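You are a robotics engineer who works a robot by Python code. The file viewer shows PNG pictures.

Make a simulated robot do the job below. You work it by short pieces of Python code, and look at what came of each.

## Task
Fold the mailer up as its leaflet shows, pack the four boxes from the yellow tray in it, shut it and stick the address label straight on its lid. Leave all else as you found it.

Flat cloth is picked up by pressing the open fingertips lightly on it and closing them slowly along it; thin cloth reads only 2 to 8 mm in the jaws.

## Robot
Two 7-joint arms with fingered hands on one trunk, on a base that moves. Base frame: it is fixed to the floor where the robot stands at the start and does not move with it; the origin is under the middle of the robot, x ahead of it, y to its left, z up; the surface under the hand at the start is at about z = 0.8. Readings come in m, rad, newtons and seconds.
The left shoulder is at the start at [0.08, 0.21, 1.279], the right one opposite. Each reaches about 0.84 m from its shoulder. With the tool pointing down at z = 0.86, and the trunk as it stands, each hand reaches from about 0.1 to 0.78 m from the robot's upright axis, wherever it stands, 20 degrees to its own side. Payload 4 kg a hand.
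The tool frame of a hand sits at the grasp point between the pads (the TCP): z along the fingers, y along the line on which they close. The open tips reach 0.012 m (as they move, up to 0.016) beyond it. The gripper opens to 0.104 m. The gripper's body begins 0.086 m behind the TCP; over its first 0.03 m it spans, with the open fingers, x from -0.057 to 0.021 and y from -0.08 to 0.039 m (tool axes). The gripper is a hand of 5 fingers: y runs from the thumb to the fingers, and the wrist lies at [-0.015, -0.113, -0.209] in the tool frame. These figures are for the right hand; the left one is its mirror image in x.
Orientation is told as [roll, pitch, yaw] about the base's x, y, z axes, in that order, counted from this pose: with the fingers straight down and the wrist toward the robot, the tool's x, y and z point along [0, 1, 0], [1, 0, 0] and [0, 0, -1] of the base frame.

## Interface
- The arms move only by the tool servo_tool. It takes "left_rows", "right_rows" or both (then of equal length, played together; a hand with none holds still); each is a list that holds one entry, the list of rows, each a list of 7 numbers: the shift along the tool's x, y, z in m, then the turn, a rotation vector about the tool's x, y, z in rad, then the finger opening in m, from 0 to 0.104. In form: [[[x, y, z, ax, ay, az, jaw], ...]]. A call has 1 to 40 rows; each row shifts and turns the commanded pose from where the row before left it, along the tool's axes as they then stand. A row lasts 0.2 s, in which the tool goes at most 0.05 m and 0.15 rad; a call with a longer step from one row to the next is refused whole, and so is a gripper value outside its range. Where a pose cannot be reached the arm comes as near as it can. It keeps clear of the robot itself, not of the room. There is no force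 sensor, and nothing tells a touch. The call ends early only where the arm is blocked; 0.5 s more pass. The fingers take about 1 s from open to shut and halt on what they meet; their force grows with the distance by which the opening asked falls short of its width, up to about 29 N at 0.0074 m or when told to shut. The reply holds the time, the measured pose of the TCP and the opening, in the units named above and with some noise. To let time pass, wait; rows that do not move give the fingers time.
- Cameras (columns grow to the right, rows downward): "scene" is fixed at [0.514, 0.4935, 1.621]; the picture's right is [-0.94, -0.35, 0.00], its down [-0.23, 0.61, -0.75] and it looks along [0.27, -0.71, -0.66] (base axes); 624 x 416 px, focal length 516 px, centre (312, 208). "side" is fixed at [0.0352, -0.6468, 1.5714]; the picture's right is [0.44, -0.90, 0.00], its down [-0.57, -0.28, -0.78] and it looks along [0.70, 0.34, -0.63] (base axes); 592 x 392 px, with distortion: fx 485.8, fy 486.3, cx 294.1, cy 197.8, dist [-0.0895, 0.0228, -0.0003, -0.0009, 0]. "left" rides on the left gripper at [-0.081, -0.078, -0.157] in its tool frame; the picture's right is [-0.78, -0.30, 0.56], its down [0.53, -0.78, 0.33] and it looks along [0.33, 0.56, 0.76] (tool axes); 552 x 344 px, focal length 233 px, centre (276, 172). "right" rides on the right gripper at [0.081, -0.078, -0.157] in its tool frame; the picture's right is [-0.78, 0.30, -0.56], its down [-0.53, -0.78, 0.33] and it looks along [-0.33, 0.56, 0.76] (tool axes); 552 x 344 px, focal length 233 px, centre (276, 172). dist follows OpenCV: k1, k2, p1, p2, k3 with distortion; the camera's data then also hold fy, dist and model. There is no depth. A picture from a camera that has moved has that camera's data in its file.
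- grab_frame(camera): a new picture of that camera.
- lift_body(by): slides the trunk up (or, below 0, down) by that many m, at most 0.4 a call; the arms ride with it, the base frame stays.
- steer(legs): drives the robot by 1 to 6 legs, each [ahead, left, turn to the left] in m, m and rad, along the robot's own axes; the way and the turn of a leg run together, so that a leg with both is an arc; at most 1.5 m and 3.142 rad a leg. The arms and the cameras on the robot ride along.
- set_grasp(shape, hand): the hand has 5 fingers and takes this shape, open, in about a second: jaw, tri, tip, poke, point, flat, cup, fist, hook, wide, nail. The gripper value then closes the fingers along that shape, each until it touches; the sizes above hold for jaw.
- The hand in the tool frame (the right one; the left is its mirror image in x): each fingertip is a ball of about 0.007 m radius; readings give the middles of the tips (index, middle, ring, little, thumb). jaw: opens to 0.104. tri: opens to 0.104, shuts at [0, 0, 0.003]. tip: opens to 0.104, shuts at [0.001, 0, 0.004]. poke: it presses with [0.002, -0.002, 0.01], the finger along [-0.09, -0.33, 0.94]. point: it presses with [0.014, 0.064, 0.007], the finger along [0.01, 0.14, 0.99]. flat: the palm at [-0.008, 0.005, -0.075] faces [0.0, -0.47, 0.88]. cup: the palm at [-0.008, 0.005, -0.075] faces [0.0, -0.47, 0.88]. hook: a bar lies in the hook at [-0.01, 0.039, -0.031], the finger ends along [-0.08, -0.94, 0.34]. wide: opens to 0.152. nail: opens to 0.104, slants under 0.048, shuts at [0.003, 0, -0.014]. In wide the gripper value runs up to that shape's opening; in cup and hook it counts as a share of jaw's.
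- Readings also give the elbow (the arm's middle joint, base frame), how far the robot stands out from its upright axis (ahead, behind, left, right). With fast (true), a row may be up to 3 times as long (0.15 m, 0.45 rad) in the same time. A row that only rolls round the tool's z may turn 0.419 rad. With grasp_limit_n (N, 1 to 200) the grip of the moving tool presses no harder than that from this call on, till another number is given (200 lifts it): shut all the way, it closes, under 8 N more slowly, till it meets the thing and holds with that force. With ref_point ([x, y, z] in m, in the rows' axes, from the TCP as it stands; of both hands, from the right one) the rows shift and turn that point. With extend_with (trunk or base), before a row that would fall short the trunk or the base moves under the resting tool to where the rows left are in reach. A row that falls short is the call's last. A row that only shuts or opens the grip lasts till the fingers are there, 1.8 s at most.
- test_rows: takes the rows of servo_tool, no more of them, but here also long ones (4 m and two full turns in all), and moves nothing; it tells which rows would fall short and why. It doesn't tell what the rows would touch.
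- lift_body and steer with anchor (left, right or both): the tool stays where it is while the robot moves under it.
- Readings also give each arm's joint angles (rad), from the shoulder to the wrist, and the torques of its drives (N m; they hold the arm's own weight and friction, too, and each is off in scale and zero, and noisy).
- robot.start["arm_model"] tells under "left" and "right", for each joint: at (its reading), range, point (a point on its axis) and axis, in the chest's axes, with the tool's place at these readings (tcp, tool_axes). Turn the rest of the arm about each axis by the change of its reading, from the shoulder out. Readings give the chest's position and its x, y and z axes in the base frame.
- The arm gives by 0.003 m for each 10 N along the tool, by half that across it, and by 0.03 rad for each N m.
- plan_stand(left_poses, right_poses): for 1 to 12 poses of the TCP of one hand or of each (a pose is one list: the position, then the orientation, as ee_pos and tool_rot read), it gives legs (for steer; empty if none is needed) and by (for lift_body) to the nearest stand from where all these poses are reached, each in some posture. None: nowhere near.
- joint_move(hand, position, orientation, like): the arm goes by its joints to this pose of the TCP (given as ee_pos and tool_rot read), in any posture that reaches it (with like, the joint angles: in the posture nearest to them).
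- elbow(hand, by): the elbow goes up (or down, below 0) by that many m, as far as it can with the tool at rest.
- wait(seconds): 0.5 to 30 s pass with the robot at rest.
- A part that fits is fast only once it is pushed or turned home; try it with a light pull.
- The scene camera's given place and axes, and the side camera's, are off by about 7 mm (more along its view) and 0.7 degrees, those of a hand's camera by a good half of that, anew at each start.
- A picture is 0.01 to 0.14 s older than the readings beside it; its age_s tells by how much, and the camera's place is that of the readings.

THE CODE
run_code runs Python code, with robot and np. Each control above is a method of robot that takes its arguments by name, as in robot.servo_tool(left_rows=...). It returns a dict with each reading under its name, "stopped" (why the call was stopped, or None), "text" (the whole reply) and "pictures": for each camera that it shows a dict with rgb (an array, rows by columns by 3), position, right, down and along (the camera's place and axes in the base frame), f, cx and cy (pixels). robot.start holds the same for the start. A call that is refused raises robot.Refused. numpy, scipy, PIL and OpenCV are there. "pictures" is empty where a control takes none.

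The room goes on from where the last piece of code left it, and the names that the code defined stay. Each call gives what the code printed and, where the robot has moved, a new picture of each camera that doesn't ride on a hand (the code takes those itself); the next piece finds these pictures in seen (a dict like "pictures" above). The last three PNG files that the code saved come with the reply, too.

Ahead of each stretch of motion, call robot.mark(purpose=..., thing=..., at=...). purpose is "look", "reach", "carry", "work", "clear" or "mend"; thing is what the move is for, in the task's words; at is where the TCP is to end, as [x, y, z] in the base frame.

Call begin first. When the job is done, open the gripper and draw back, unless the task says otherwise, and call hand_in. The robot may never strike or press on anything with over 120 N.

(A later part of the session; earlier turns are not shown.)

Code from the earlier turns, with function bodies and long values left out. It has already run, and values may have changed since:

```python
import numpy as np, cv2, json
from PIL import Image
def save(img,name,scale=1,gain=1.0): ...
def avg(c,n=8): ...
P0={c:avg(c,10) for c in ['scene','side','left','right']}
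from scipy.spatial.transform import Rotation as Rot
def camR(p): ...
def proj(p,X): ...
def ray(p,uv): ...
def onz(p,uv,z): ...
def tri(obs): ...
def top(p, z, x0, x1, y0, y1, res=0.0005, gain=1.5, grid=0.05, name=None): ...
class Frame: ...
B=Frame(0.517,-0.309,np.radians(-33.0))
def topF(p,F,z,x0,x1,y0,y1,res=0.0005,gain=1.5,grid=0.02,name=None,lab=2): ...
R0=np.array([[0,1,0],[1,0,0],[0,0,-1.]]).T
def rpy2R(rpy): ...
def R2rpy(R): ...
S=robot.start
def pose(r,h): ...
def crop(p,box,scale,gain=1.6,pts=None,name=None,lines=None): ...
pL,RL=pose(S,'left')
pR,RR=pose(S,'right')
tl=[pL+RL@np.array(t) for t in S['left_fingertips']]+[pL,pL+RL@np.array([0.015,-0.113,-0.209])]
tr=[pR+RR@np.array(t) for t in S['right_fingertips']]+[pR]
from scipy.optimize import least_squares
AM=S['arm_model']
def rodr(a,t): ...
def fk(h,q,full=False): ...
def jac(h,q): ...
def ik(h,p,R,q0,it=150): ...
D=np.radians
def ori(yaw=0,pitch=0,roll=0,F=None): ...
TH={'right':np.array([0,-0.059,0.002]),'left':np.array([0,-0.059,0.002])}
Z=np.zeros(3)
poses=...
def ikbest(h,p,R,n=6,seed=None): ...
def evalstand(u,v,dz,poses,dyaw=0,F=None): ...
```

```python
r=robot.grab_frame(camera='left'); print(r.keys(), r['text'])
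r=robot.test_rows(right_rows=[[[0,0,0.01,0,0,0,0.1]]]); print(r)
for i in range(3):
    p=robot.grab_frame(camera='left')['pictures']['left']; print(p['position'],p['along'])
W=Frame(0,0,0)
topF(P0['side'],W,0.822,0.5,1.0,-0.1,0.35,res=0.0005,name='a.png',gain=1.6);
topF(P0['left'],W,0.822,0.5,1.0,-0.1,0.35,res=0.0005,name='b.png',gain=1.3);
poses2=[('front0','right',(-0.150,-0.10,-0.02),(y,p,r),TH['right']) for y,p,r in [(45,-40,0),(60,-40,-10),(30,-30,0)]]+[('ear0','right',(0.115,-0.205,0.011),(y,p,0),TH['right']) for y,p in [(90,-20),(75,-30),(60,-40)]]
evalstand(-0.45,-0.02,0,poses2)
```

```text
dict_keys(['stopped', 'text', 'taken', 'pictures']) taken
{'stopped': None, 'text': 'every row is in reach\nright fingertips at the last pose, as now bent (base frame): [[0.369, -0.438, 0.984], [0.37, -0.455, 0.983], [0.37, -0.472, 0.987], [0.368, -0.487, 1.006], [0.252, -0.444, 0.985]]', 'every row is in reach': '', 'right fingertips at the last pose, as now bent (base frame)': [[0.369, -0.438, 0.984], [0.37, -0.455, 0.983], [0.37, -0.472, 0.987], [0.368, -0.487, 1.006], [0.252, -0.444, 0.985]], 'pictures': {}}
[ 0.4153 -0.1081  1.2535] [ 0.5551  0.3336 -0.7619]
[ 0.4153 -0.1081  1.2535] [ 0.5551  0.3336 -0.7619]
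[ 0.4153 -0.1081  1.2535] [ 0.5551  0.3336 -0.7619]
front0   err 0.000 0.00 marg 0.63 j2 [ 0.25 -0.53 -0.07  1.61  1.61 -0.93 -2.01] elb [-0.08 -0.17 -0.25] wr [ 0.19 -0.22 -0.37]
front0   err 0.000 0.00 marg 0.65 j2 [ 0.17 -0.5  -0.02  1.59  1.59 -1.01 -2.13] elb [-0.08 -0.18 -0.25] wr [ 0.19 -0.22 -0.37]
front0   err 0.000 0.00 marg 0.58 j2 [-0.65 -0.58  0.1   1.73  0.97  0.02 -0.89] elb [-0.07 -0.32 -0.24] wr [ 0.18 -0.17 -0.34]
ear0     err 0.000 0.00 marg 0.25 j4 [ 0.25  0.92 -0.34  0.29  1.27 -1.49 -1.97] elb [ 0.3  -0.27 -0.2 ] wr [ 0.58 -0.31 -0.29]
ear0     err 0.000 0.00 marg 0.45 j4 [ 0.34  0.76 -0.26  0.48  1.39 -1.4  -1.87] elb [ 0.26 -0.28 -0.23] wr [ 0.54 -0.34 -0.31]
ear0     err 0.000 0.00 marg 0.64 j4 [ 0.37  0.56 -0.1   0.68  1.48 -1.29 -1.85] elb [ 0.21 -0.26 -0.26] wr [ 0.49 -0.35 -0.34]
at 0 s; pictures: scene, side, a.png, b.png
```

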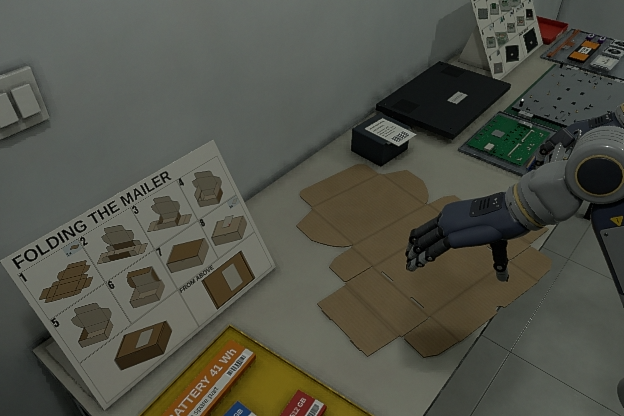

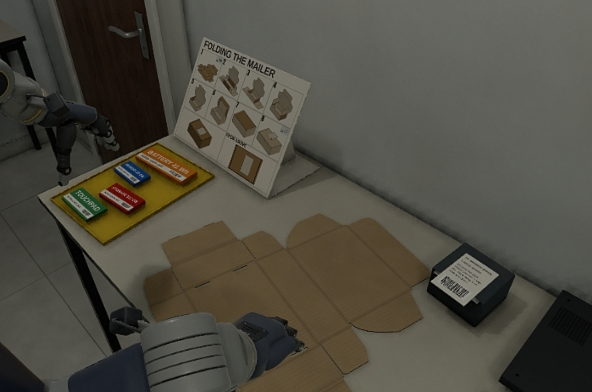

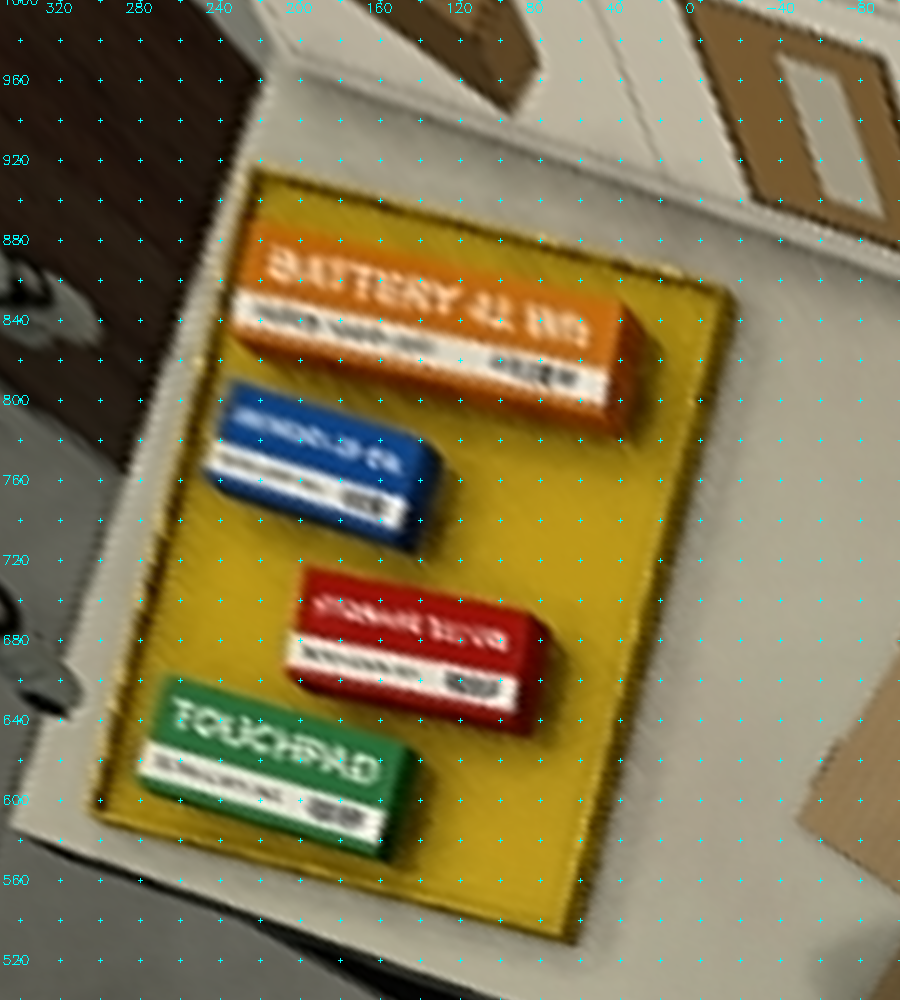

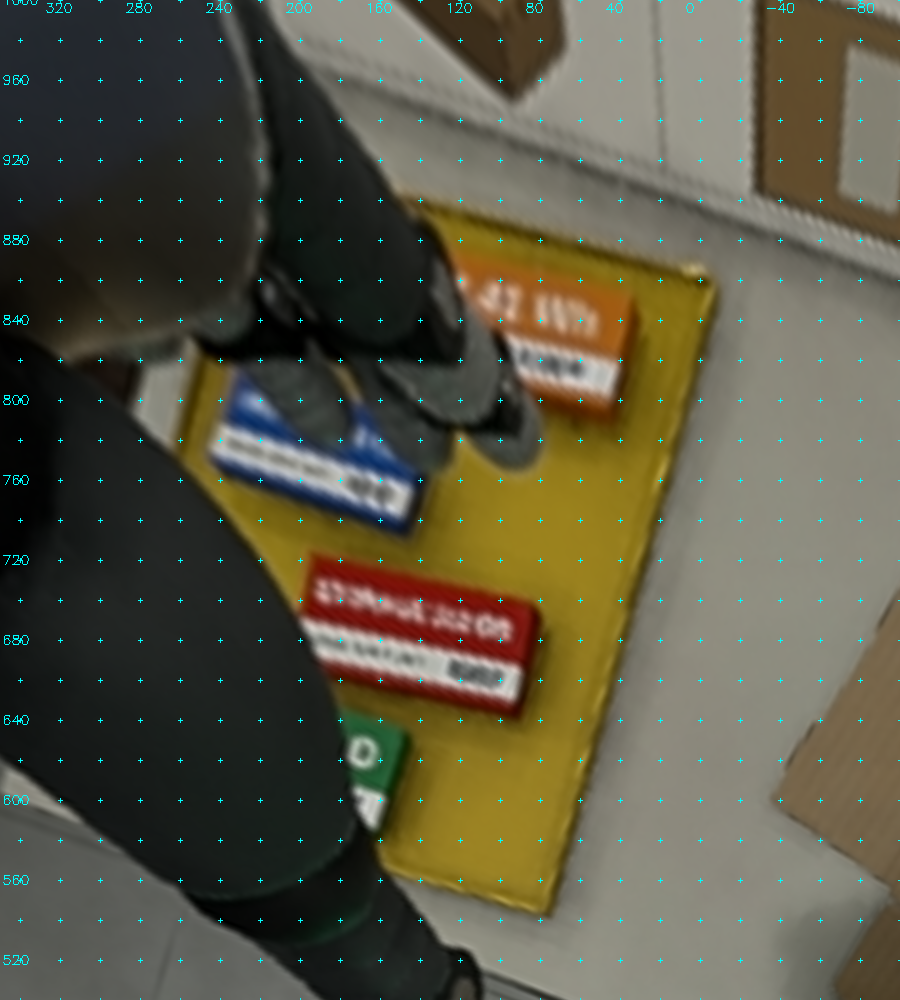

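```python
robot.mark(purpose='reach',thing='mailer',at=[0.53,-0.37,1.095])
r=robot.steer(legs=[[0.148,-0.038,float(D(-33))]])
print(r['text']); last=r
print(B.l([*r['robot x, y, heading'][:2],0]))
P1={c:avg(c,4) for c in ['scene','side','left','right']}
save(P1['left']['rgb'],'left.png',2,1.3); save(P1['right']['rgb'],'right.png',2,1.3)
```

```text
clock: 2.5
left_ee_pos: [0.5273, -0.3711, 1.0947]
left_tool_rot: [0.001, 0.003, -0.579]
left_finger_gap: 0.1037
left_shape: jaw
left_fingertips: [[-0.0058, 0.0578, 0.0027], [0.0108, 0.0589, 0.0038], [0.0275, 0.06, -0.0003], [0.0428, 0.0565, -0.019], [0.0, -0.0591, 0.0024]]
left_joint angles: [-0.801, 0.82, 0.218, 1.676, -0.532, -1.861, 0.286]
left_joint torques: [0.03, 7.55, -1.45, 6.04, -0.41, 0.78, -0.05]
left_elbow: [0.3446, -0.1468, 1.0572]
right_ee_pos: [0.1467, -0.6208, 0.9963]
right_tool_rot: [0.005, 0.004, -0.58]
right_finger_gap: 0.1036
right_shape: jaw
right_fingertips: [[0.006, 0.0573, 0.003], [-0.0109, 0.0591, 0.0042], [-0.0276, 0.059, 0.0004], [-0.0426, 0.0568, -0.0195], [-0.0002, -0.0588, 0.0021]]
right_joint angles: [0.723, 0.335, 0.473, 2.025, 0.494, -2.014, -0.904]
right_joint torques: [-0.28, 7.21, -0.01, 4.33, 0.59, 0.44, 0.02]
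right_elbow: [0.1124, -0.3714, 0.9898]
trunk travel left (down, up): [-0.654, 0.186]
robot x, y, heading: [0.1264, -0.0771, -0.578]
stands out: [0.57, 0.27, 0.299, 0.511]
chest position: [0.1291, -0.0805, 1.2785]
chest axes: [[0.8366, -0.5478, -0.0024], [0.5478, 0.8366, 0.0017], [0.0011, -0.0027, 1.0]]
[-0.45388652 -0.0182483   0.        ]
at 2 s; pictures: scene, side, left.png, right.png
```

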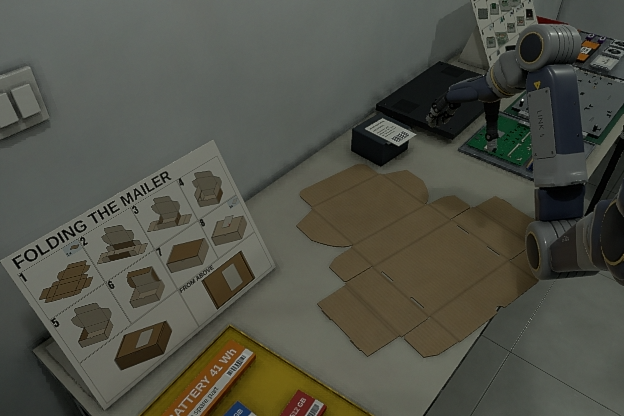

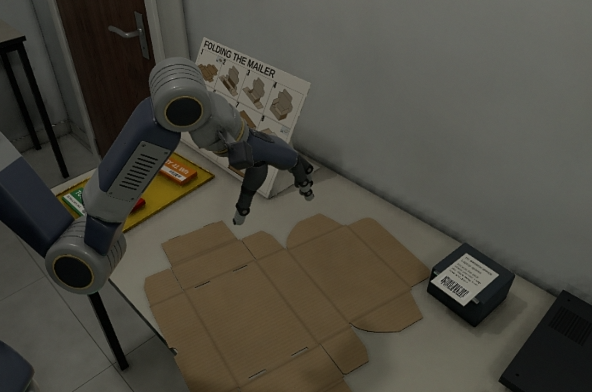

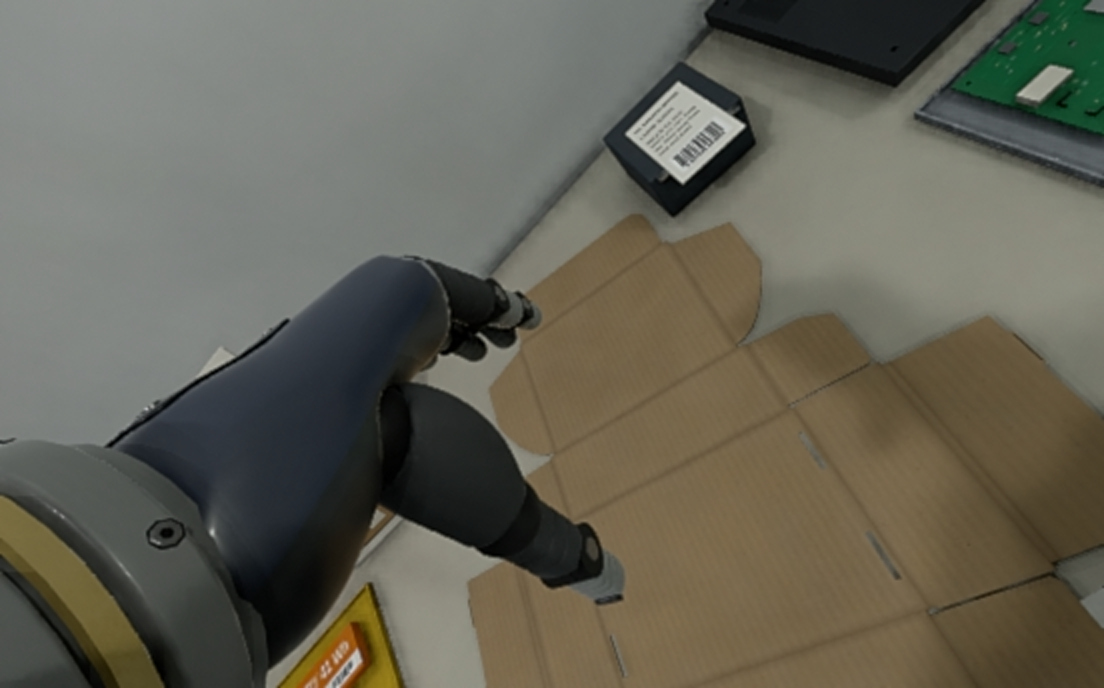

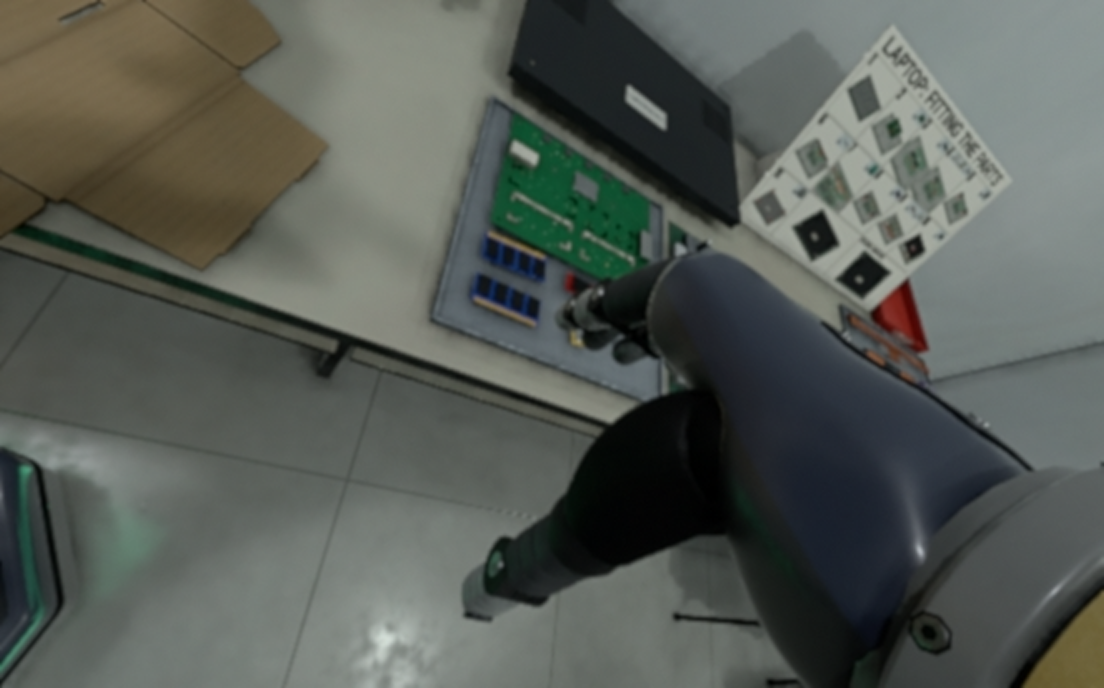

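```python
views={'scene':P1['scene'],'side':P1['side'],'left0':P0['left'],'right0':P0['right'],'left1':P1['left'],'right1':P1['right']}
# outline model (mm), left half; mirrored
half=[(-158,0),(-158,123),(-152,176),(-140,200),(-88,200),(-84,197),(-84,202),(-80,202),(-77,280),(77,280),(80,202),(84,202),(84,197),(88,200),(140,200),(152,176),(155,123),(159,116),(163,130),(172,144),(190,161),(210,174),(230,182),(288,182),(311,114),(316,110),(370,110),(381,106),(386,94),(386,0)]
feats=[(-77,280),(77,280),(82,201),(-82,201),(82,125),(-82,125),(141,196),(-141,196),(158,120),(288,182),(314,113),(380,104),(44,120),(-44,120),(230,182)]
feats=[(a,b) for a,b in feats]+[(a,-b) for a,b in feats]+[(-154,0)]
def patch(p,c,s=0.024,res=0.0004,z=0.803):
    im=topF(p,B,z,c[0]-s,c[0]+s,c[1]-s,c[1]+s,res=res,gain=1.5,grid=0); return im
tiles=[]
for f in feats:
    tiles.append(np.vstack([patch(v,np.array(f)/1000,res=0.0008) for v in views.values()]))
A=np.hstack(tiles[:16]); Bm=np.hstack(tiles[16:]+[np.zeros_like(tiles[0])])
save(np.vstack([A,Bm]),'a.png',1.6)
```

```text
at 2 s; pictures: a.png
```

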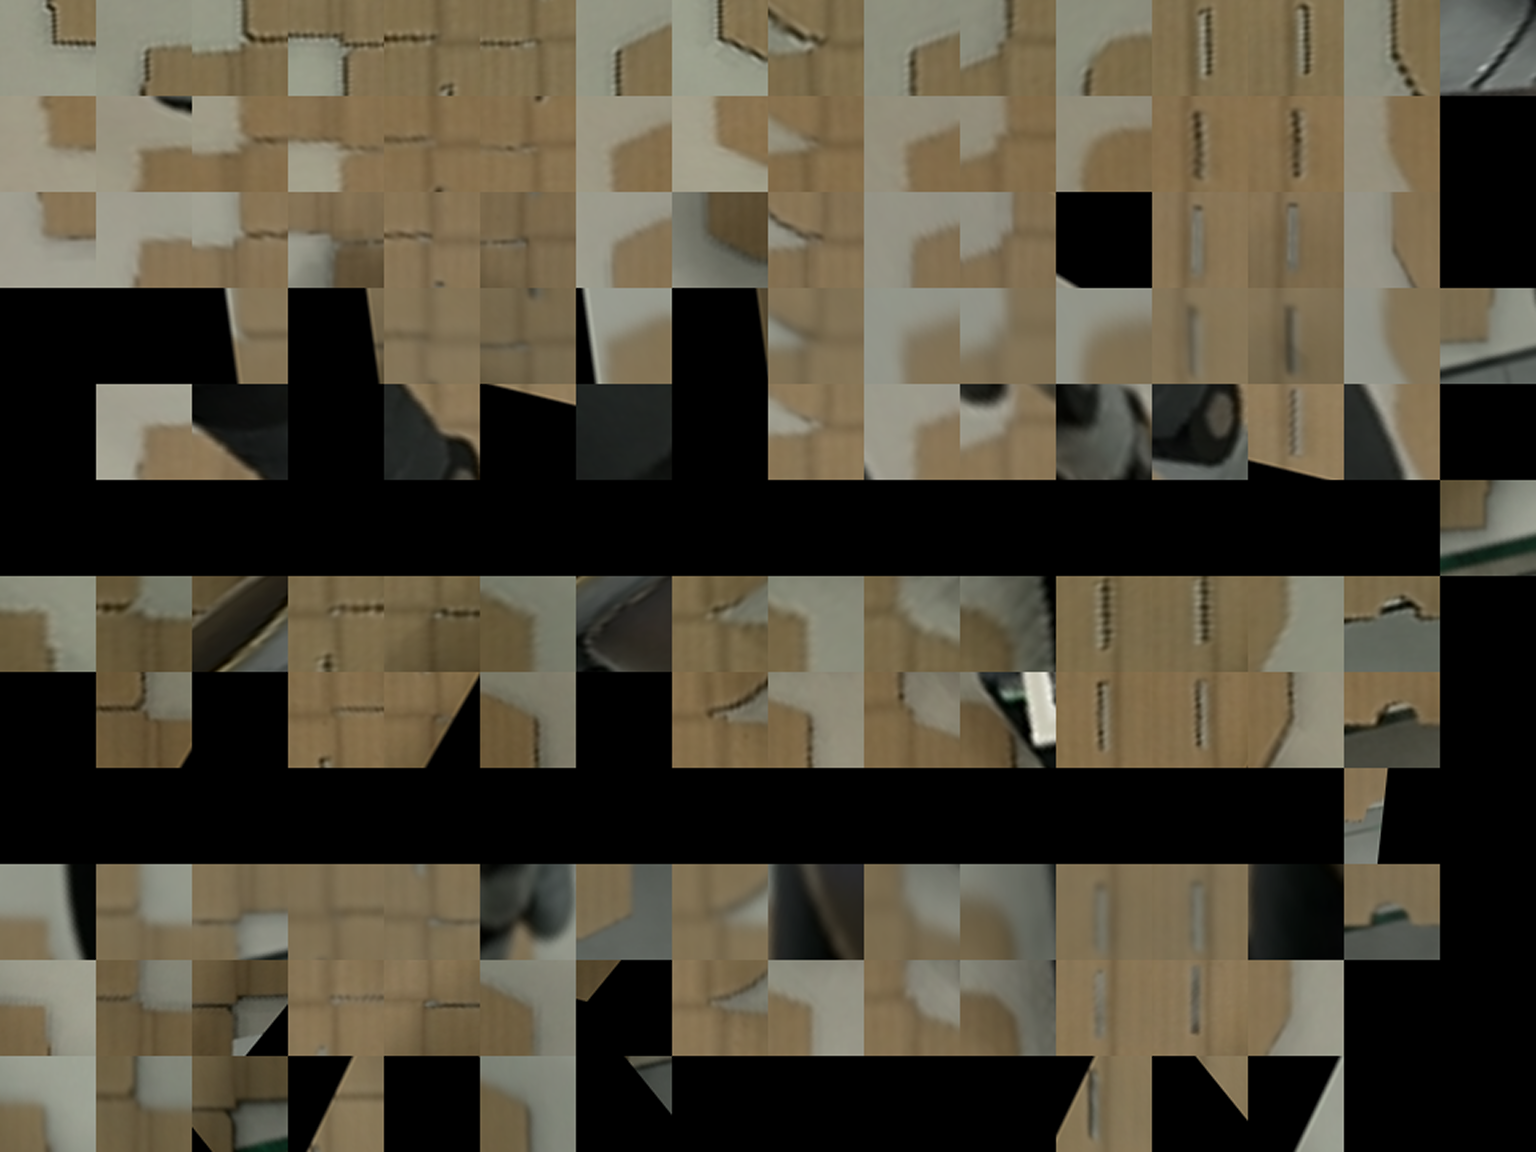

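```python
from scipy.ndimage import map_coordinates, gaussian_filter1d
def samp(p,X):
    uv=proj(p,X)-0.5; H_,W_=p['rgb'].shape[:2]
    ok=(uv[...,0].min()>1)&(uv[...,1].min()>1)&(uv[...,0].max()<W_-2)&(uv[...,1].max()<H_-2)&(((X-p['position'])@p['along']).min()>0.02)
    if not ok: return None
    return np.stack([map_coordinates(np.asarray(p['rgb'],float)[...,c],[uv[...,1],uv[...,0]],order=1) for c in range(3)],-1)
# line list: (axis, name, sign, value, range, kind, outward)
dims={'uf':-82,'ub':81.5,'ul':157.5,'ut':316,'ue':386,'uF':-158,'vs':126.5,'ve':123,'vd':114,'vsp':205.5,'vi':280,'vdo':182,'veo':200,'vt':110}
L=[('u','uf',1,(-110,110),'c'),('u','ub',1,(-110,110),'c'),('u','ul',1,(-105,105),'c'),('u','ut',1,(-100,100),'c'),('u','ue',1,(-85,85),'e')]
for s in (1,-1):
    L+=[('v','vs',s,(-20,20),'c'),('v','ve',s,(95,148),'c'),('v','ve',s,(-148,-95),'c'),('v','vd',s,(175,300),'c'),('v','vi',s,(-22,22),'e'),('v','vdo',s,(236,282),'e'),('v','veo',s,(95,135),'e'),('v','vt',s,(325,365),'e')]
obs=[]
for vn,p in views.items():
    for ax,nm,s,(a,b),kind in L:
        n=max(1,int(round((b-a)/25))); ed=np.linspace(a,b,n+1)
        for i in range(n):
            t=np.linspace(ed[i],ed[i+1],25); d=np.arange(-9,9.01,0.25)
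            T,Dd=np.meshgrid(t,d); val=s*dims[nm]+Dd
            X=np.stack([val,T,0*T] if ax=='u' else [T,val,0*T],-1)/1000; X[...,2]=0.803
            c=samp(p,B.w(X))
            if c is None: continue
            pr=c.mean(1); chroma=(pr[:,0]-pr[:,2])/(pr.sum(1)+1); lum=pr.sum(1)
            if kind=='c':
                if chroma.min()<0.11 or lum.min()<100: continue
                g=gaussian_filter1d(lum,5,order=2); k=12+np.argmax(g[12:-12])
                if k in (12,len(d)-13) or lum[k]>0.975*np.median(lum): continue
                off=d[k]
            else:
                ch=(pr[:,0]-pr[:,2]); ch=ch if s>0 else ch[::-1]; lu=lum if s>0 else lum[::-1]; cr=chroma if s>0 else chroma[::-1]
                if cr[:8].min()<0.11 or cr[-8:].max()>0.09 or lu[-8:].min()<170: continue
                mid=(ch[:8].mean()+ch[-8:].mean())/2; k=np.argmax(ch<mid); off=s*(d[k]-0.125)
            tm=t.mean(); X=np.array([s*dims[nm]+off,tm,803] if ax=='u' else [tm,s*dims[nm]+off,803])/1000
            obs.append((vn,ax,nm,s,kind,proj(p,B.w(X)),off))
print(len(obs),{v:sum(o[0]==v for o in obs) for v in views})
pL1,RL1=pose(last,'left')
tl1=[pL1+RL1@np.array(t) for t in last['left_fingertips']]
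a=crop(P1['scene'],(415,85,515,165),10,2.6,tl1); b=crop(P1['side'],(225,160,325,240),10,2.2,tl1)
Image.fromarray(np.vstack([a,b])).save('a.png')
a=crop(P1['left'],(210,125,330,205),9,2.0,tl1); b=crop(P1['left'],(210,235,330,315),9,2.0,tl1)
Image.fromarray(np.vstack([a,b])).save('b.png')
pR1,RR1=pose(last,'right'); tr1=[pR1+RR1@np.array(t) for t in last['right_fingertips']]
a=crop(P1['right'],(220,125,340,205),9,2.0,tr1); b=crop(P1['right'],(220,245,340,325),9,2.0,tr1)
Image.fromarray(np.vstack([a,b])).save('c.png')
```

```text
310 {'scene': 71, 'side': 74, 'left0': 31, 'right0': 67, 'left1': 62, 'right1': 5}
at 2 s; pictures: a.png, b.png, c.png
```

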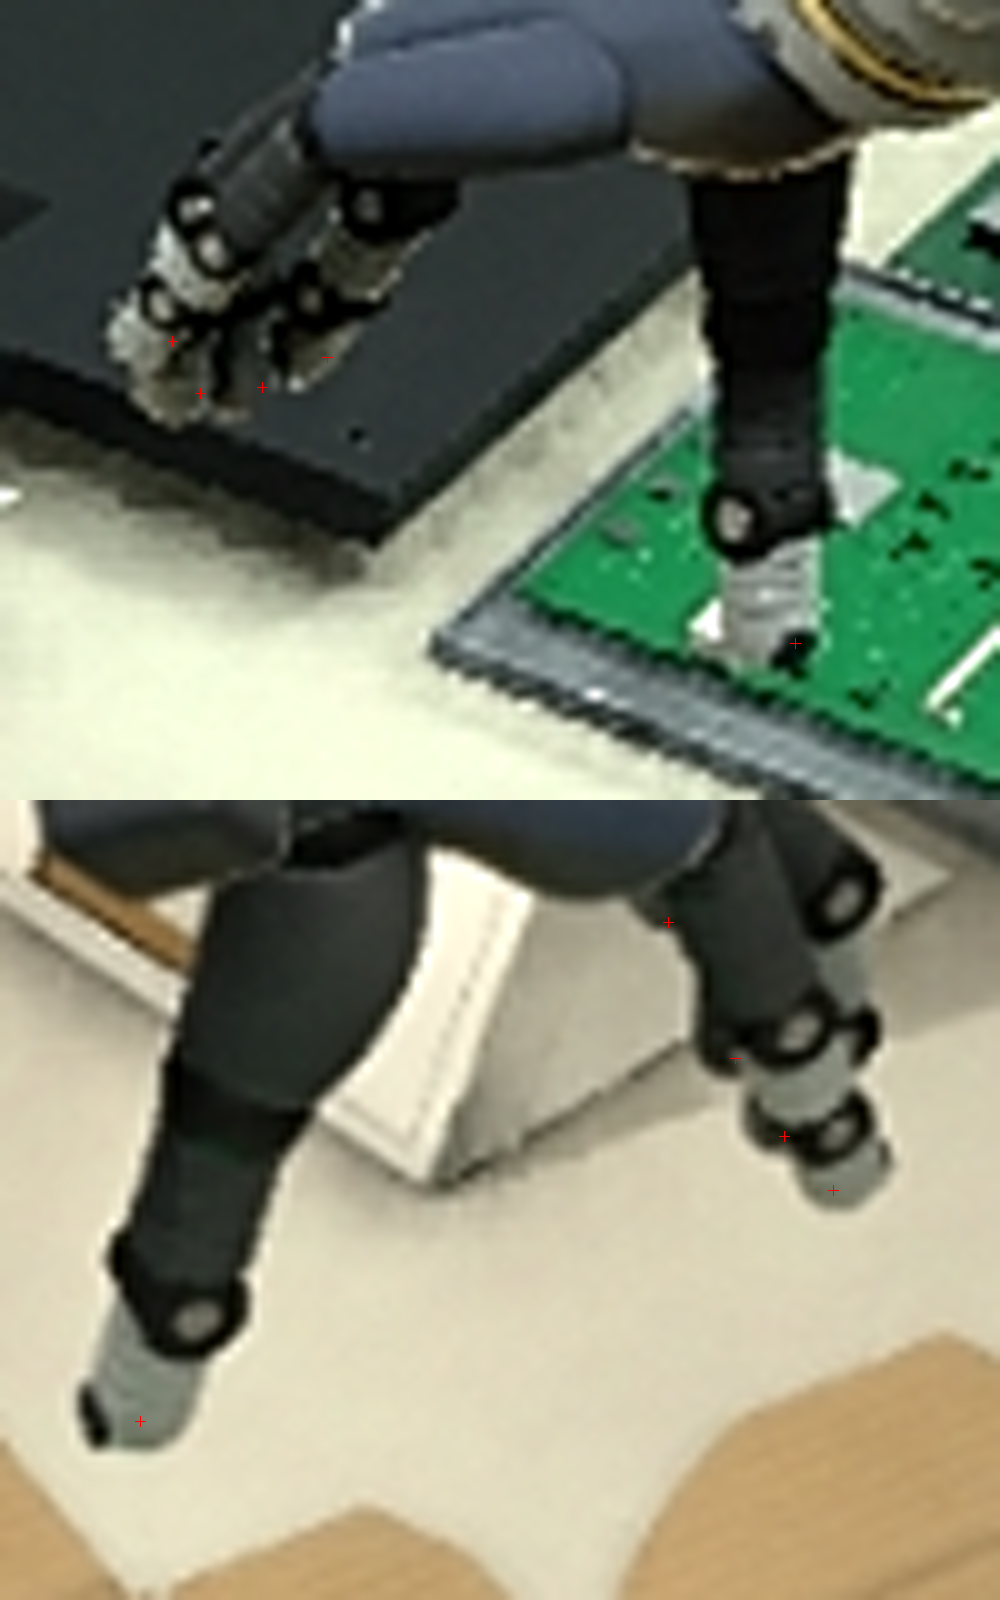

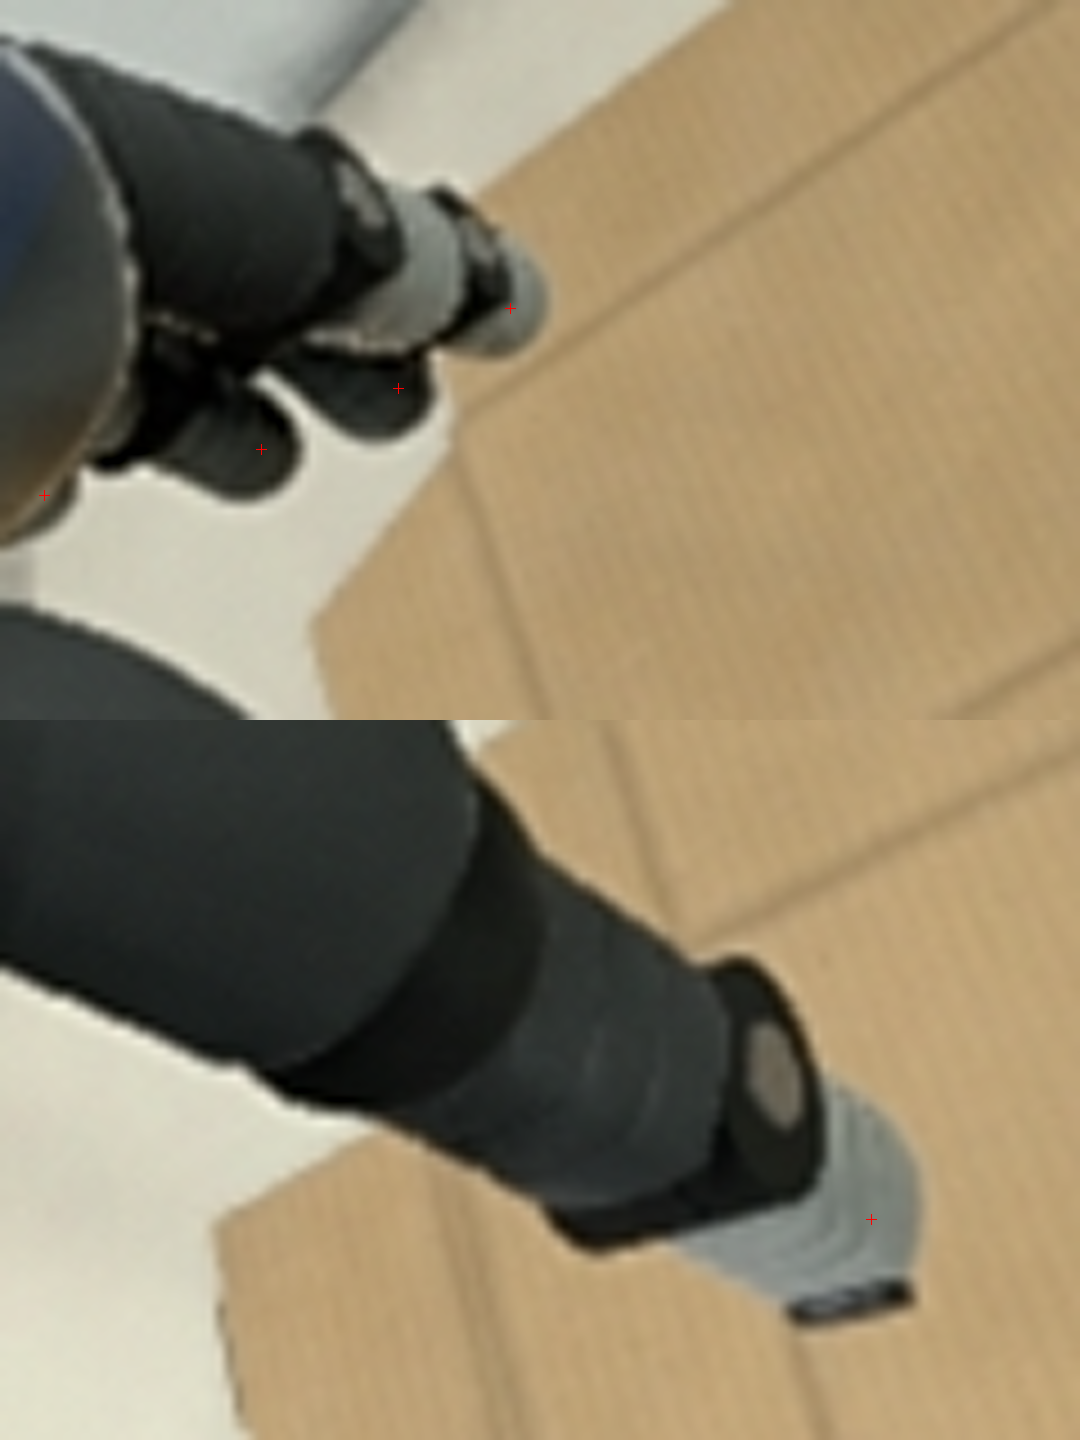

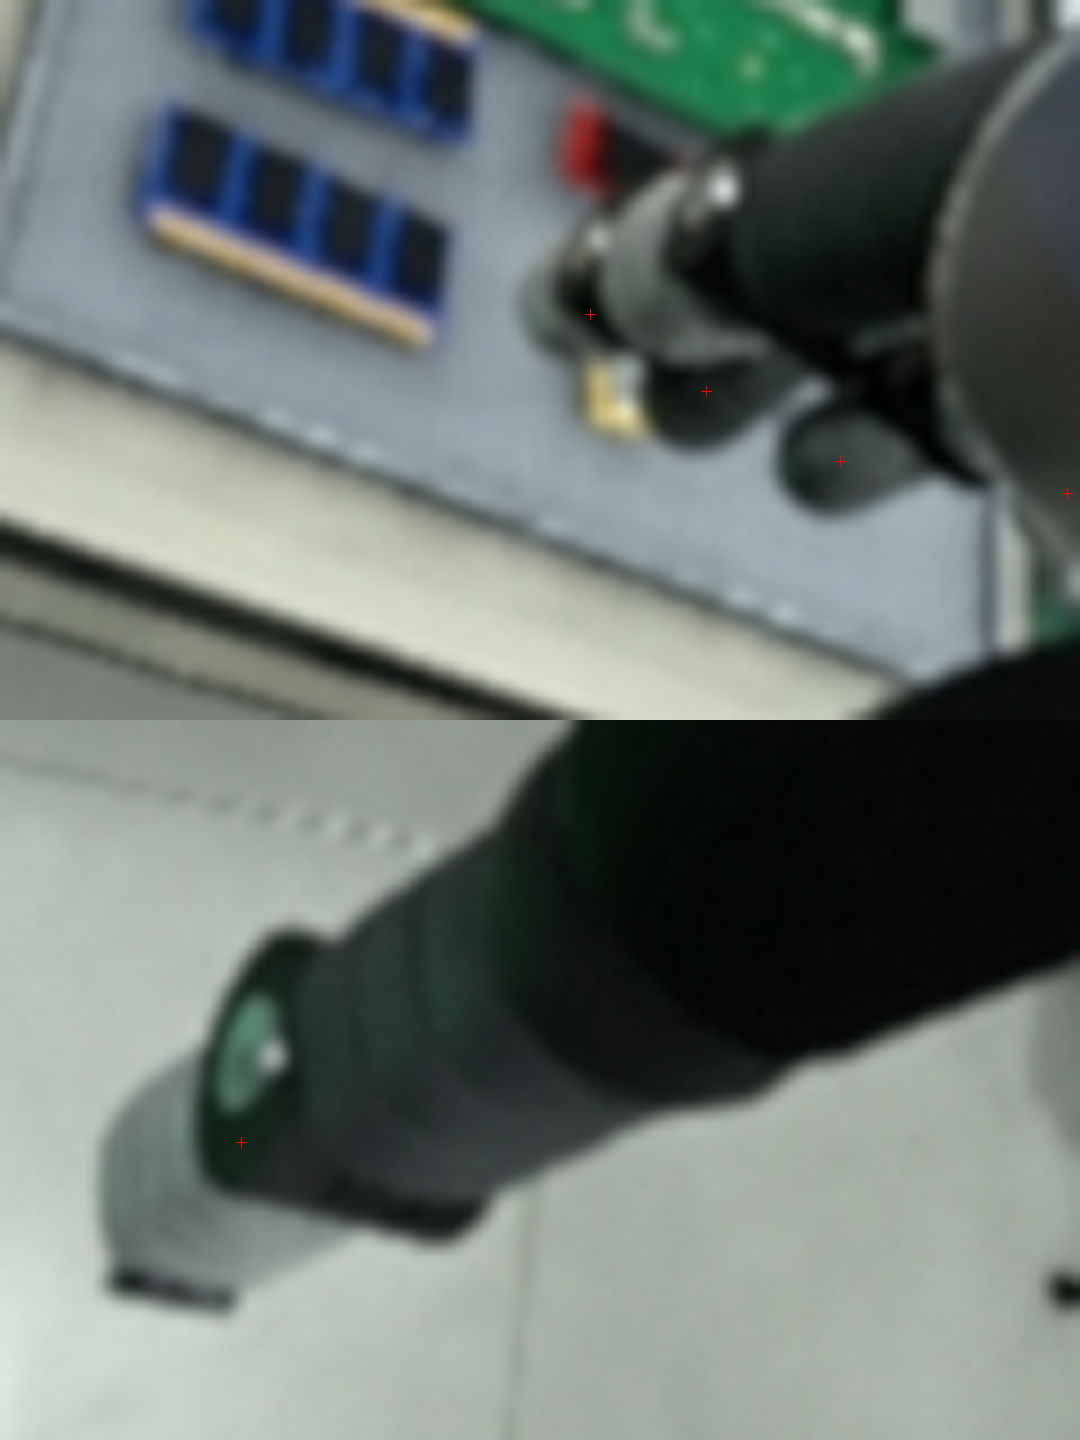

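```python
def corr(p,d):
    q=dict(p); Rm=camR(p); q['position']=p['position']+d[:3]@Rm
    Rn=Rot.from_rotvec(d[3:6]).as_matrix().T@Rm
    q['right'],q['down'],q['along']=Rn; return q
vcam={'scene':'scene','side':'side','left0':'left','left1':'left','right0':'right','right1':'right','scene0':'scene','side0':'side'}
cams=['scene','side','left','right']; hv=['left0','left1','right0','right1']; dn=list(dims)
anch=[('left1',tl1[0],(210+489/9,125+298/9)),('left1',tl1[1],(210+378/9,125+382/9)),('left1',tl1[2],(210+245/9,125+444/9)),('left1',tl1[4],(210+825/9,235+480/9)),
('right1',tr1[0],(220+580/9,125+298/9)),('right1',tr1[1],(220+695/9,125+395/9)),('right1',tr1[2],(220+835/9,125+460/9)),('right1',tr1[4],(220+195/9,245+458/9)),
('scene',tl1[4],(415+76.8,85+62.5)),('scene',tl1[1],(415+16.8,85+39)),('side',tl1[4],(225+14,160+60)),('side',tl1[0],(225+84,160+36.8)),
('scene',tl[4],(390+672/6,110+998/6)),('side',tl[4],(512/8,50+1045/8)),('side',tl[0],(922/8,50+775/8))]
def unpack(x):
    dc={c:x[6*i:6*i+6] for i,c in enumerate(cams)}; dv={v:x[24+6*i:30+6*i] for i,v in enumerate(hv)}
    F=Frame(x[48],x[49],x[50]); z=x[51]; dm={n:x[52+i] for i,n in enumerate(dn)}
    V={v:corr(p,dc[vcam[v]]+dv.get(v,0)) for v,p in views.items()}
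    return dc,dv,F,z,dm,V
def res(x):
    dc,dv,F,z,dm,V=unpack(x); r=[]
    for vn,ax,nm,s,kind,uv,off in obs:
        X=F.l(onz(V[vn],uv,z))*1000; r.append((X[0 if ax=='u' else 1]-s*dm[nm])/(0.5 if kind=='c' else 1.0))
    for vn,X,uv in anch: r+=list((proj(V[vn],X)-uv)/1.0)
    for c in cams:
        k=1 if c in('scene','side') else 0.55
        r+=list(dc[c][:3]/(np.array([.004,.004,.006])*k))+list(dc[c][3:]/(0.007*k))
    for v in hv: r+=list(dv[v][:3]/0.0006)+list(dv[v][3:]/0.0015)
    r.append((dm['uf']+dm['ub'])/0.01); r.append((dm['uF']+158)/1)
    return np.array(r)
x0=np.r_[np.zeros(48),0.517,-0.309,B.yaw,0.803,[dims[n] for n in dn]]
sol=least_squares(res,x0,loss='soft_l1',x_scale=np.r_[np.full(52,1e-3),np.ones(len(dn))])
dc,dv,F,z,dm,V=unpack(sol.x); cov=np.linalg.inv(sol.jac.T@sol.jac)
print({c:(dc[c]*1000).round(1) for c in cams}); print(F.o,np.degrees(F.yaw),z,np.sqrt(np.diag(cov))[48:52]); print({k:round(v,1) for k,v in dm.items()})
rr=res(sol.x); print(np.sqrt(np.mean(rr[:len(obs)]**2)), rr[len(obs):len(obs)+30].round(1))
```

```text
Traceback (most recent call last):
  File "code13", line 30, in <module>
    dc,dv,F,z,dm,V=unpack(sol.x); cov=np.linalg.inv(sol.jac.T@sol.jac)
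                                      ~~~~~~~~~~~~~^^^^^^^^^^^^^^^^^^^
numpy.linalg.LinAlgError: Singular matrix
at 2 s; pictures: none, as the robot has not moved
```

```python
cov=np.linalg.pinv(sol.jac.T@sol.jac)
print({c:(dc[c]*1000).round(1) for c in cams}); print(F.o,np.degrees(F.yaw),z,np.sqrt(np.diag(cov))[48:52]); print({k:round(v,1) for k,v in dm.items()})
rr=res(sol.x); print(np.sqrt(np.mean(rr[:len(obs)]**2)), rr[len(obs):len(obs)+30].round(1))
print({c:(dv[c]*1000).round(1) for c in hv})
```

```text
{'scene': array([-2.8,  2.3, -5.9,  0.6,  5.3,  5.3]), 'side': array([-2.4,  1.9,  4. , -1.8,  2.5,  6.7]), 'left': array([ 2.5, -1. , -2.7, -8.5,  0.8, -4. ]), 'right': array([ 2.1,  0. ,  5. , -2.2, -1.6, -3.6])}
code14:3: RuntimeWarning: invalid value encountered in sqrt
  print({c:(dc[c]*1000).round(1) for c in cams}); print(F.o,np.degrees(F.yaw),z,np.sqrt(np.diag(cov))[48:52]); print({k:round(v,1) for k,v in dm.items()})
[ 0.51548029 -0.30996557  0.        ] -32.81871770400923 0.8022261522088288 [0.00081056 0.00059819 0.00190309 0.00133941]
{'uf': np.float64(-81.3), 'ub': np.float64(81.3), 'ul': np.float64(156.3), 'ut': np.float64(315.6), 'ue': np.float64(383.8), 'uF': np.float64(-158.0), 'vs': np.float64(125.7), 've': np.float64(122.4), 'vd': np.float64(114.2), 'vsp': np.float64(204.7), 'vi': np.float64(279.9), 'vdo': np.float64(180.0), 'veo': np.float64(199.2), 'vt': np.float64(109.3)}
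0.49543816279780734 [-0.1  0.5 -0.  -0.2 -0.3 -0.4  0.4 -0.5 -0.4  1.2  0.  -0.8 -0.3  0.1
  0.9 -0.4 -0.3  0.4  6.8 -1.2  0.3  0.5 -0.2  0.1 -0.1  0.3 -0.4  0.3
 -0.7 -0.3]
{'left0': array([ 0.2,  0.1, -0.1, -0.6,  0.7,  0.3]), 'left1': array([-0.1, -0.2, -0. ,  0. , -0.5, -0.8]), 'right0': array([ 0.1,  0.1, -0.2, -0.5, -0.2,  0.1]), 'right1': array([-0. , -0.1,  0.3,  0.2,  0. , -0.6])}
at 2 s; pictures: none, as the robot has not moved
```

```python
from scipy.interpolate import CubicSpline, PchipInterpolator
DC={c:dc[c].copy() for c in cams}
ZT=0.800
B=Frame(F.o[0],F.o[1],F.yaw,ZT); B0=B
def shot(c,n=3): return corr(avg(c,n),DC[c])
def shots(n=3): return {c:shot(c,n) for c in cams}
CMD={}; JAW={'left':0.104,'right':0.104}
def sync(h): CMD[h]=pose(last,h)
sync('left'); sync('right')
def K(pt,o,jaw=None,ref=None,F=None):
    F=F or B; R=ori(*o,F=F) if len(o)==3 and np.ndim(o)==1 else F.R@o
    p=F.w(pt)-(R@ref if ref is not None else 0); return (p,R,jaw)
def dense(h,keys,smooth=True,start=None):
    p0,R0_=start[:2] if start else CMD[h]; j=(start[2] if start else JAW[h]); ks=[(p0,R0_,j)]
    for p,R,jj in keys:
        j=j if jj is None else jj; ks.append((p,R,j))
    return ks
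def plan(h,keys,v=0.04,w=0.13,n=None,smooth=True,ease=True,start=None,vj=0.03):
    ks=dense(h,keys,start=start)
    seg=[max(np.linalg.norm(b[0]-a[0])/v,np.linalg.norm(Rot.from_matrix(a[1].T@b[1]).as_rotvec())/w,abs(b[2]-a[2])/vj,1e-3) for a,b in zip(ks,ks[1:])]
    t=np.r_[0,np.cumsum(seg)]; Rm=ks[len(ks)//2][1]
    Y=np.array([np.r_[k[0],Rot.from_matrix(Rm.T@k[1]).as_rotvec(),k[2]] for k in ks])
    if smooth and len(ks)>2:
        cs=CubicSpline(t,Y[:,:6],bc_type='natural') if smooth=='c' else PchipInterpolator(t,Y[:,:6]); f=lambda s:np.r_[cs(s),np.interp(s,t,Y[:,6])]
    else: f=lambda s:np.array([np.interp(s,t,Y[:,i]) for i in range(7)])
    ss=np.linspace(0,t[-1],300); YY=np.array([f(s) for s in ss]); dY=np.diff(YY,axis=0)
    c=np.r_[0,np.cumsum(np.maximum.reduce([np.linalg.norm(dY[:,:3],axis=1)/v,np.linalg.norm(dY[:,3:6],axis=1)/w,np.abs(dY[:,6])/vj])+1e-9)]
    N=int(np.ceil(c[-1]+(1.0 if ease and c[-1]>2 else 0)-1e-6)); N=max(N,n or 1)
    wts=np.ones(N)
    if ease and N>3: wts[0]=0.6; wts[-1]=0.4
    out=[]
    for a in np.cumsum(wts)/wts.sum():
        y=f(np.interp(a*c[-1],c,ss)); out.append((y[:3],Rm@Rot.from_rotvec(y[3:6]).as_matrix(),float(y[6])))
    return out
def torows(h,path):
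    p,R=CMD[h]; rows=[]; j=JAW[h]
    for q,Q,jj in path:
        j=j if jj is None else jj
        rows.append([float(a) for a in np.r_[R.T@(q-p),Rot.from_matrix(R.T@Q).as_rotvec(),j]]); p,R=q,Q
    return rows
def pad(path,n): return path+[path[-1]]*(n-len(path))
def test(**pa):
    for h,path in pa.items():
        print(h,len(path),robot.test_rows(**{h+'_rows':[torows(h,path)]})['text'].split('\n'+h+' fingertips')[0])
LOG=[]
def report(hs=('left','right')):
    for h in hs:
        p,R=pose(last,h); 
        print(h,'tcp',(B.l(p)*1000).round(1),'ypr',np.degrees(R2rpy(B.R.T@R))[::-1].round(1),'err',(B.R.T@(p-CMD[h][0])*1000).round(1),np.degrees(B.R.T@Rot.from_matrix(R@CMD[h][1].T).as_rotvec()).round(1),'gap',last[h+'_finger_gap'],'q',np.round(last[h+'_joint angles'],2),'tau',last[h+'_joint torques'])
def tips(h,r=None):
    r=r or last; p,R=pose(r,h); return np.array([p+R@np.array(t) for t in r[h+'_fingertips']])
def go(left=None,right=None,quiet=False,**kw):
    global last
    pa={h:x for h,x in (('left',left),('right',right)) if x}; n=max(len(x) for x in pa.values())
    pa={h:pad(x,n) for h,x in pa.items()}
    for i in range(0,n,40):
        args={h+'_rows':[torows(h,x[i:i+40])] for h,x in pa.items()}
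        last=robot.servo_tool(**args,**kw); LOG.append({k:v for k,v in last.items() if k not in('pictures','text')})
        for h,x in pa.items():
            e=x[i:i+40]; CMD[h]=e[-1][:2]; JAW[h]=args[h+'_rows'][0][-1][6]
        extra=[l for l in last['text'].split('\n') if not l.startswith(('left_','right_','clock','trunk travel','robot x','stands out','chest'))]
        if last['stopped'] or extra: print('STOP',last['stopped'],extra)
        if last['stopped']: break
    if not quiet: print('t',last['clock'],'chest z',last['chest position'][2]); report()
    return last
VV=shots(2)
a=topF(corr(P0['right'],DC['right']),B,0.0,-0.2,-0.06,-0.32,0.08,res=0.0003,gain=1.5,grid=0.01)
b=topF(VV['right'],B,0.0,-0.2,-0.06,-0.32,0.08,res=0.0003,gain=1.5,grid=0.01)
Image.fromarray(np.vstack([a,b])).save('a.png')
T_=TH['right']
pl=plan('left',[K((0.0,0.055,0.10),(-50,0,0),0.055),K((0,0.065,0.026),(-60,0,0),0.05)])
pr=plan('right',[K((-0.20,-0.2,0.07),(22,-28,0),ref=T_),K((-0.180,-0.11,-0.008),(32,-45,0),ref=T_)])
test(left=pl,right=pr)
```

```text
left 10 every row is in reach
right 12 every row is in reach
at 2 s; pictures: scene, side, a.png
```

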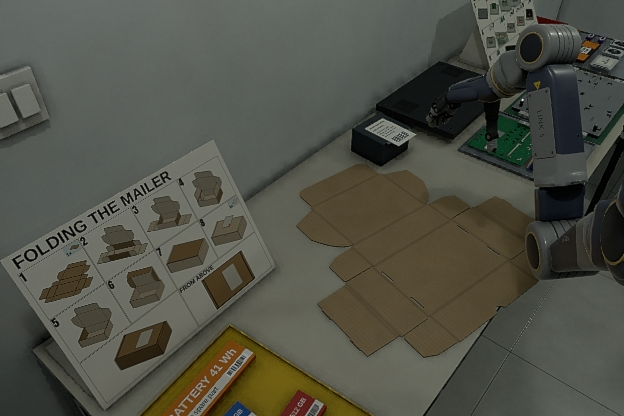

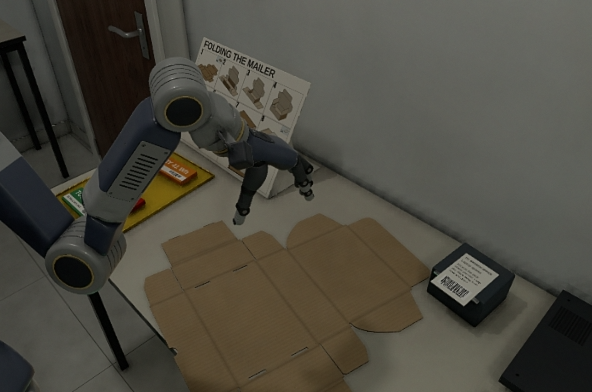

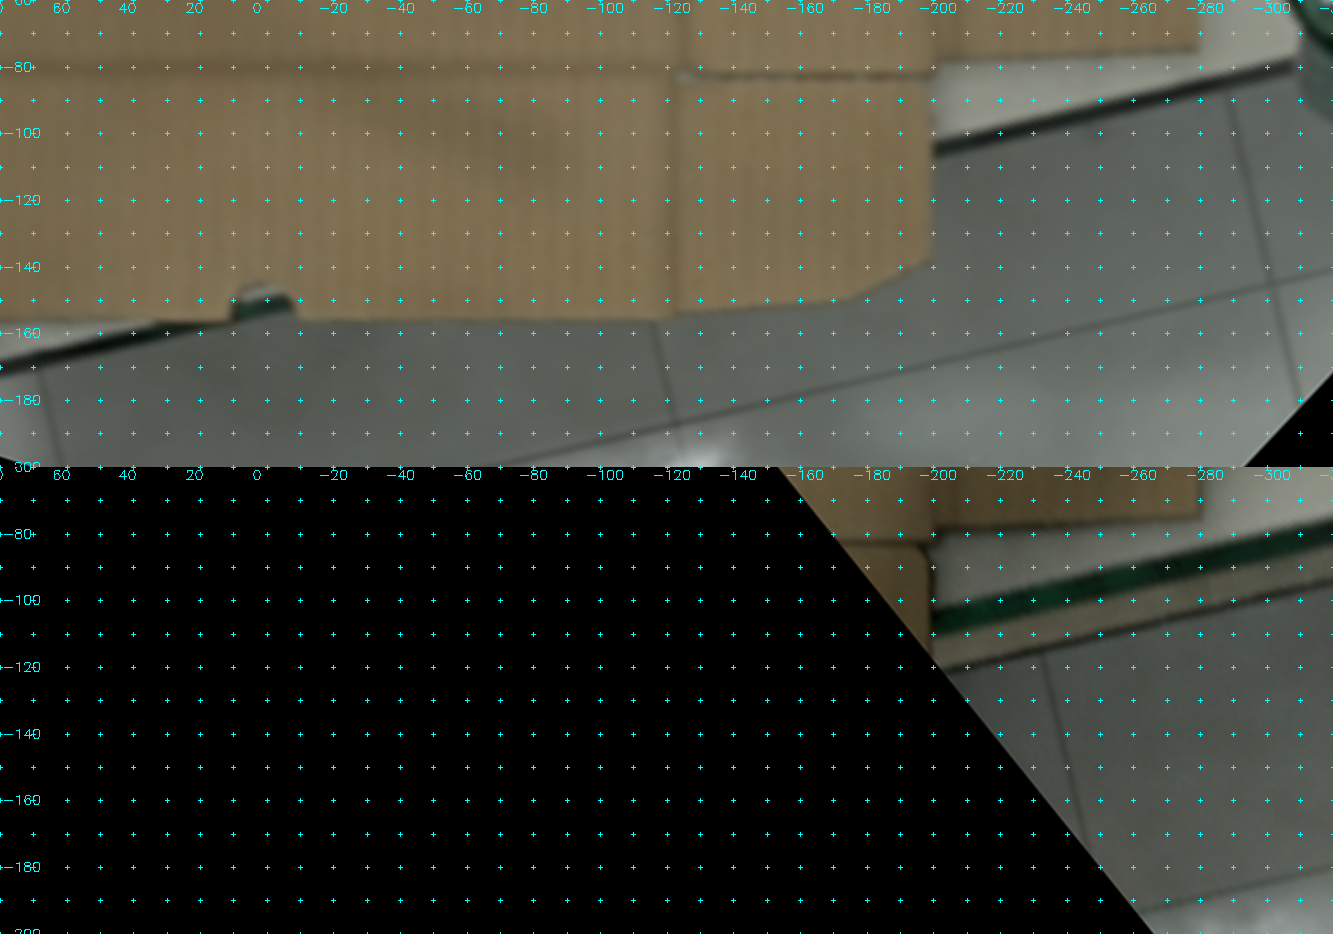

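```python
def mark(purpose,thing,path): robot.mark(purpose=purpose,thing=thing,at=[round(float(a),4) for a in path[-1][0]])
mark('reach','mailer front wall',pr)
go(left=pl,right=pr)
print((B.l(tips('left'))*1000).round(1)); print((B.l(tips('right'))*1000).round(1))
VV=shots(2)
save(VV['left']['rgb'],'left.png',2,1.3); save(VV['right']['rgb'],'right.png',2,1.3)
```

```text
STOP None ["left joints allow a turn about the tool's z of: [2.618, -4.014]", "right joints allow a turn about the tool's z of: [0.0, -3.84]"]
t 6.6 chest z 1.2804
left tcp [-1.3 66.  27.6] ypr [-60.1   0.2   0.2] err [-1.3  1.   1.6] [ 0.3 -0.1 -0.1] gap 0.0503 q [-0.44  0.18  0.44  1.53  0.48 -1.36 -1.06] tau [0.08, 3.98, -0.94, 8.86, 0.65, 0.3, -0.01]
right tcp [-146.9  -87.4   35.2] ypr [ 32.2 -45.   -0.5] err [-1.1  1.2  0.1] [-0.3 -0.2 -0.1] gap 0.1037 q [ 0.35 -0.73 -0.06  1.65  1.9  -0.91 -2.3 ] tau [-0.29, -3.41, -0.88, 5.26, 0.72, -0.8, -0.01]
[[  9.6  35.4  23.9]
 [ 24.2  43.2  23.6]
 [ 38.5  51.1  27.3]
 [ 52.   56.4  39.9]
 [-17.5  95.1  24.8]]
[[-114.   -59.6   73.5]
 [-103.3  -72.8   74.1]
 [ -96.8  -88.4   76.8]
 [-102.2 -109.4   89.4]
 [-180.8 -109.    -7.8]]
at 7 s; pictures: scene, side, left.png, right.png
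```

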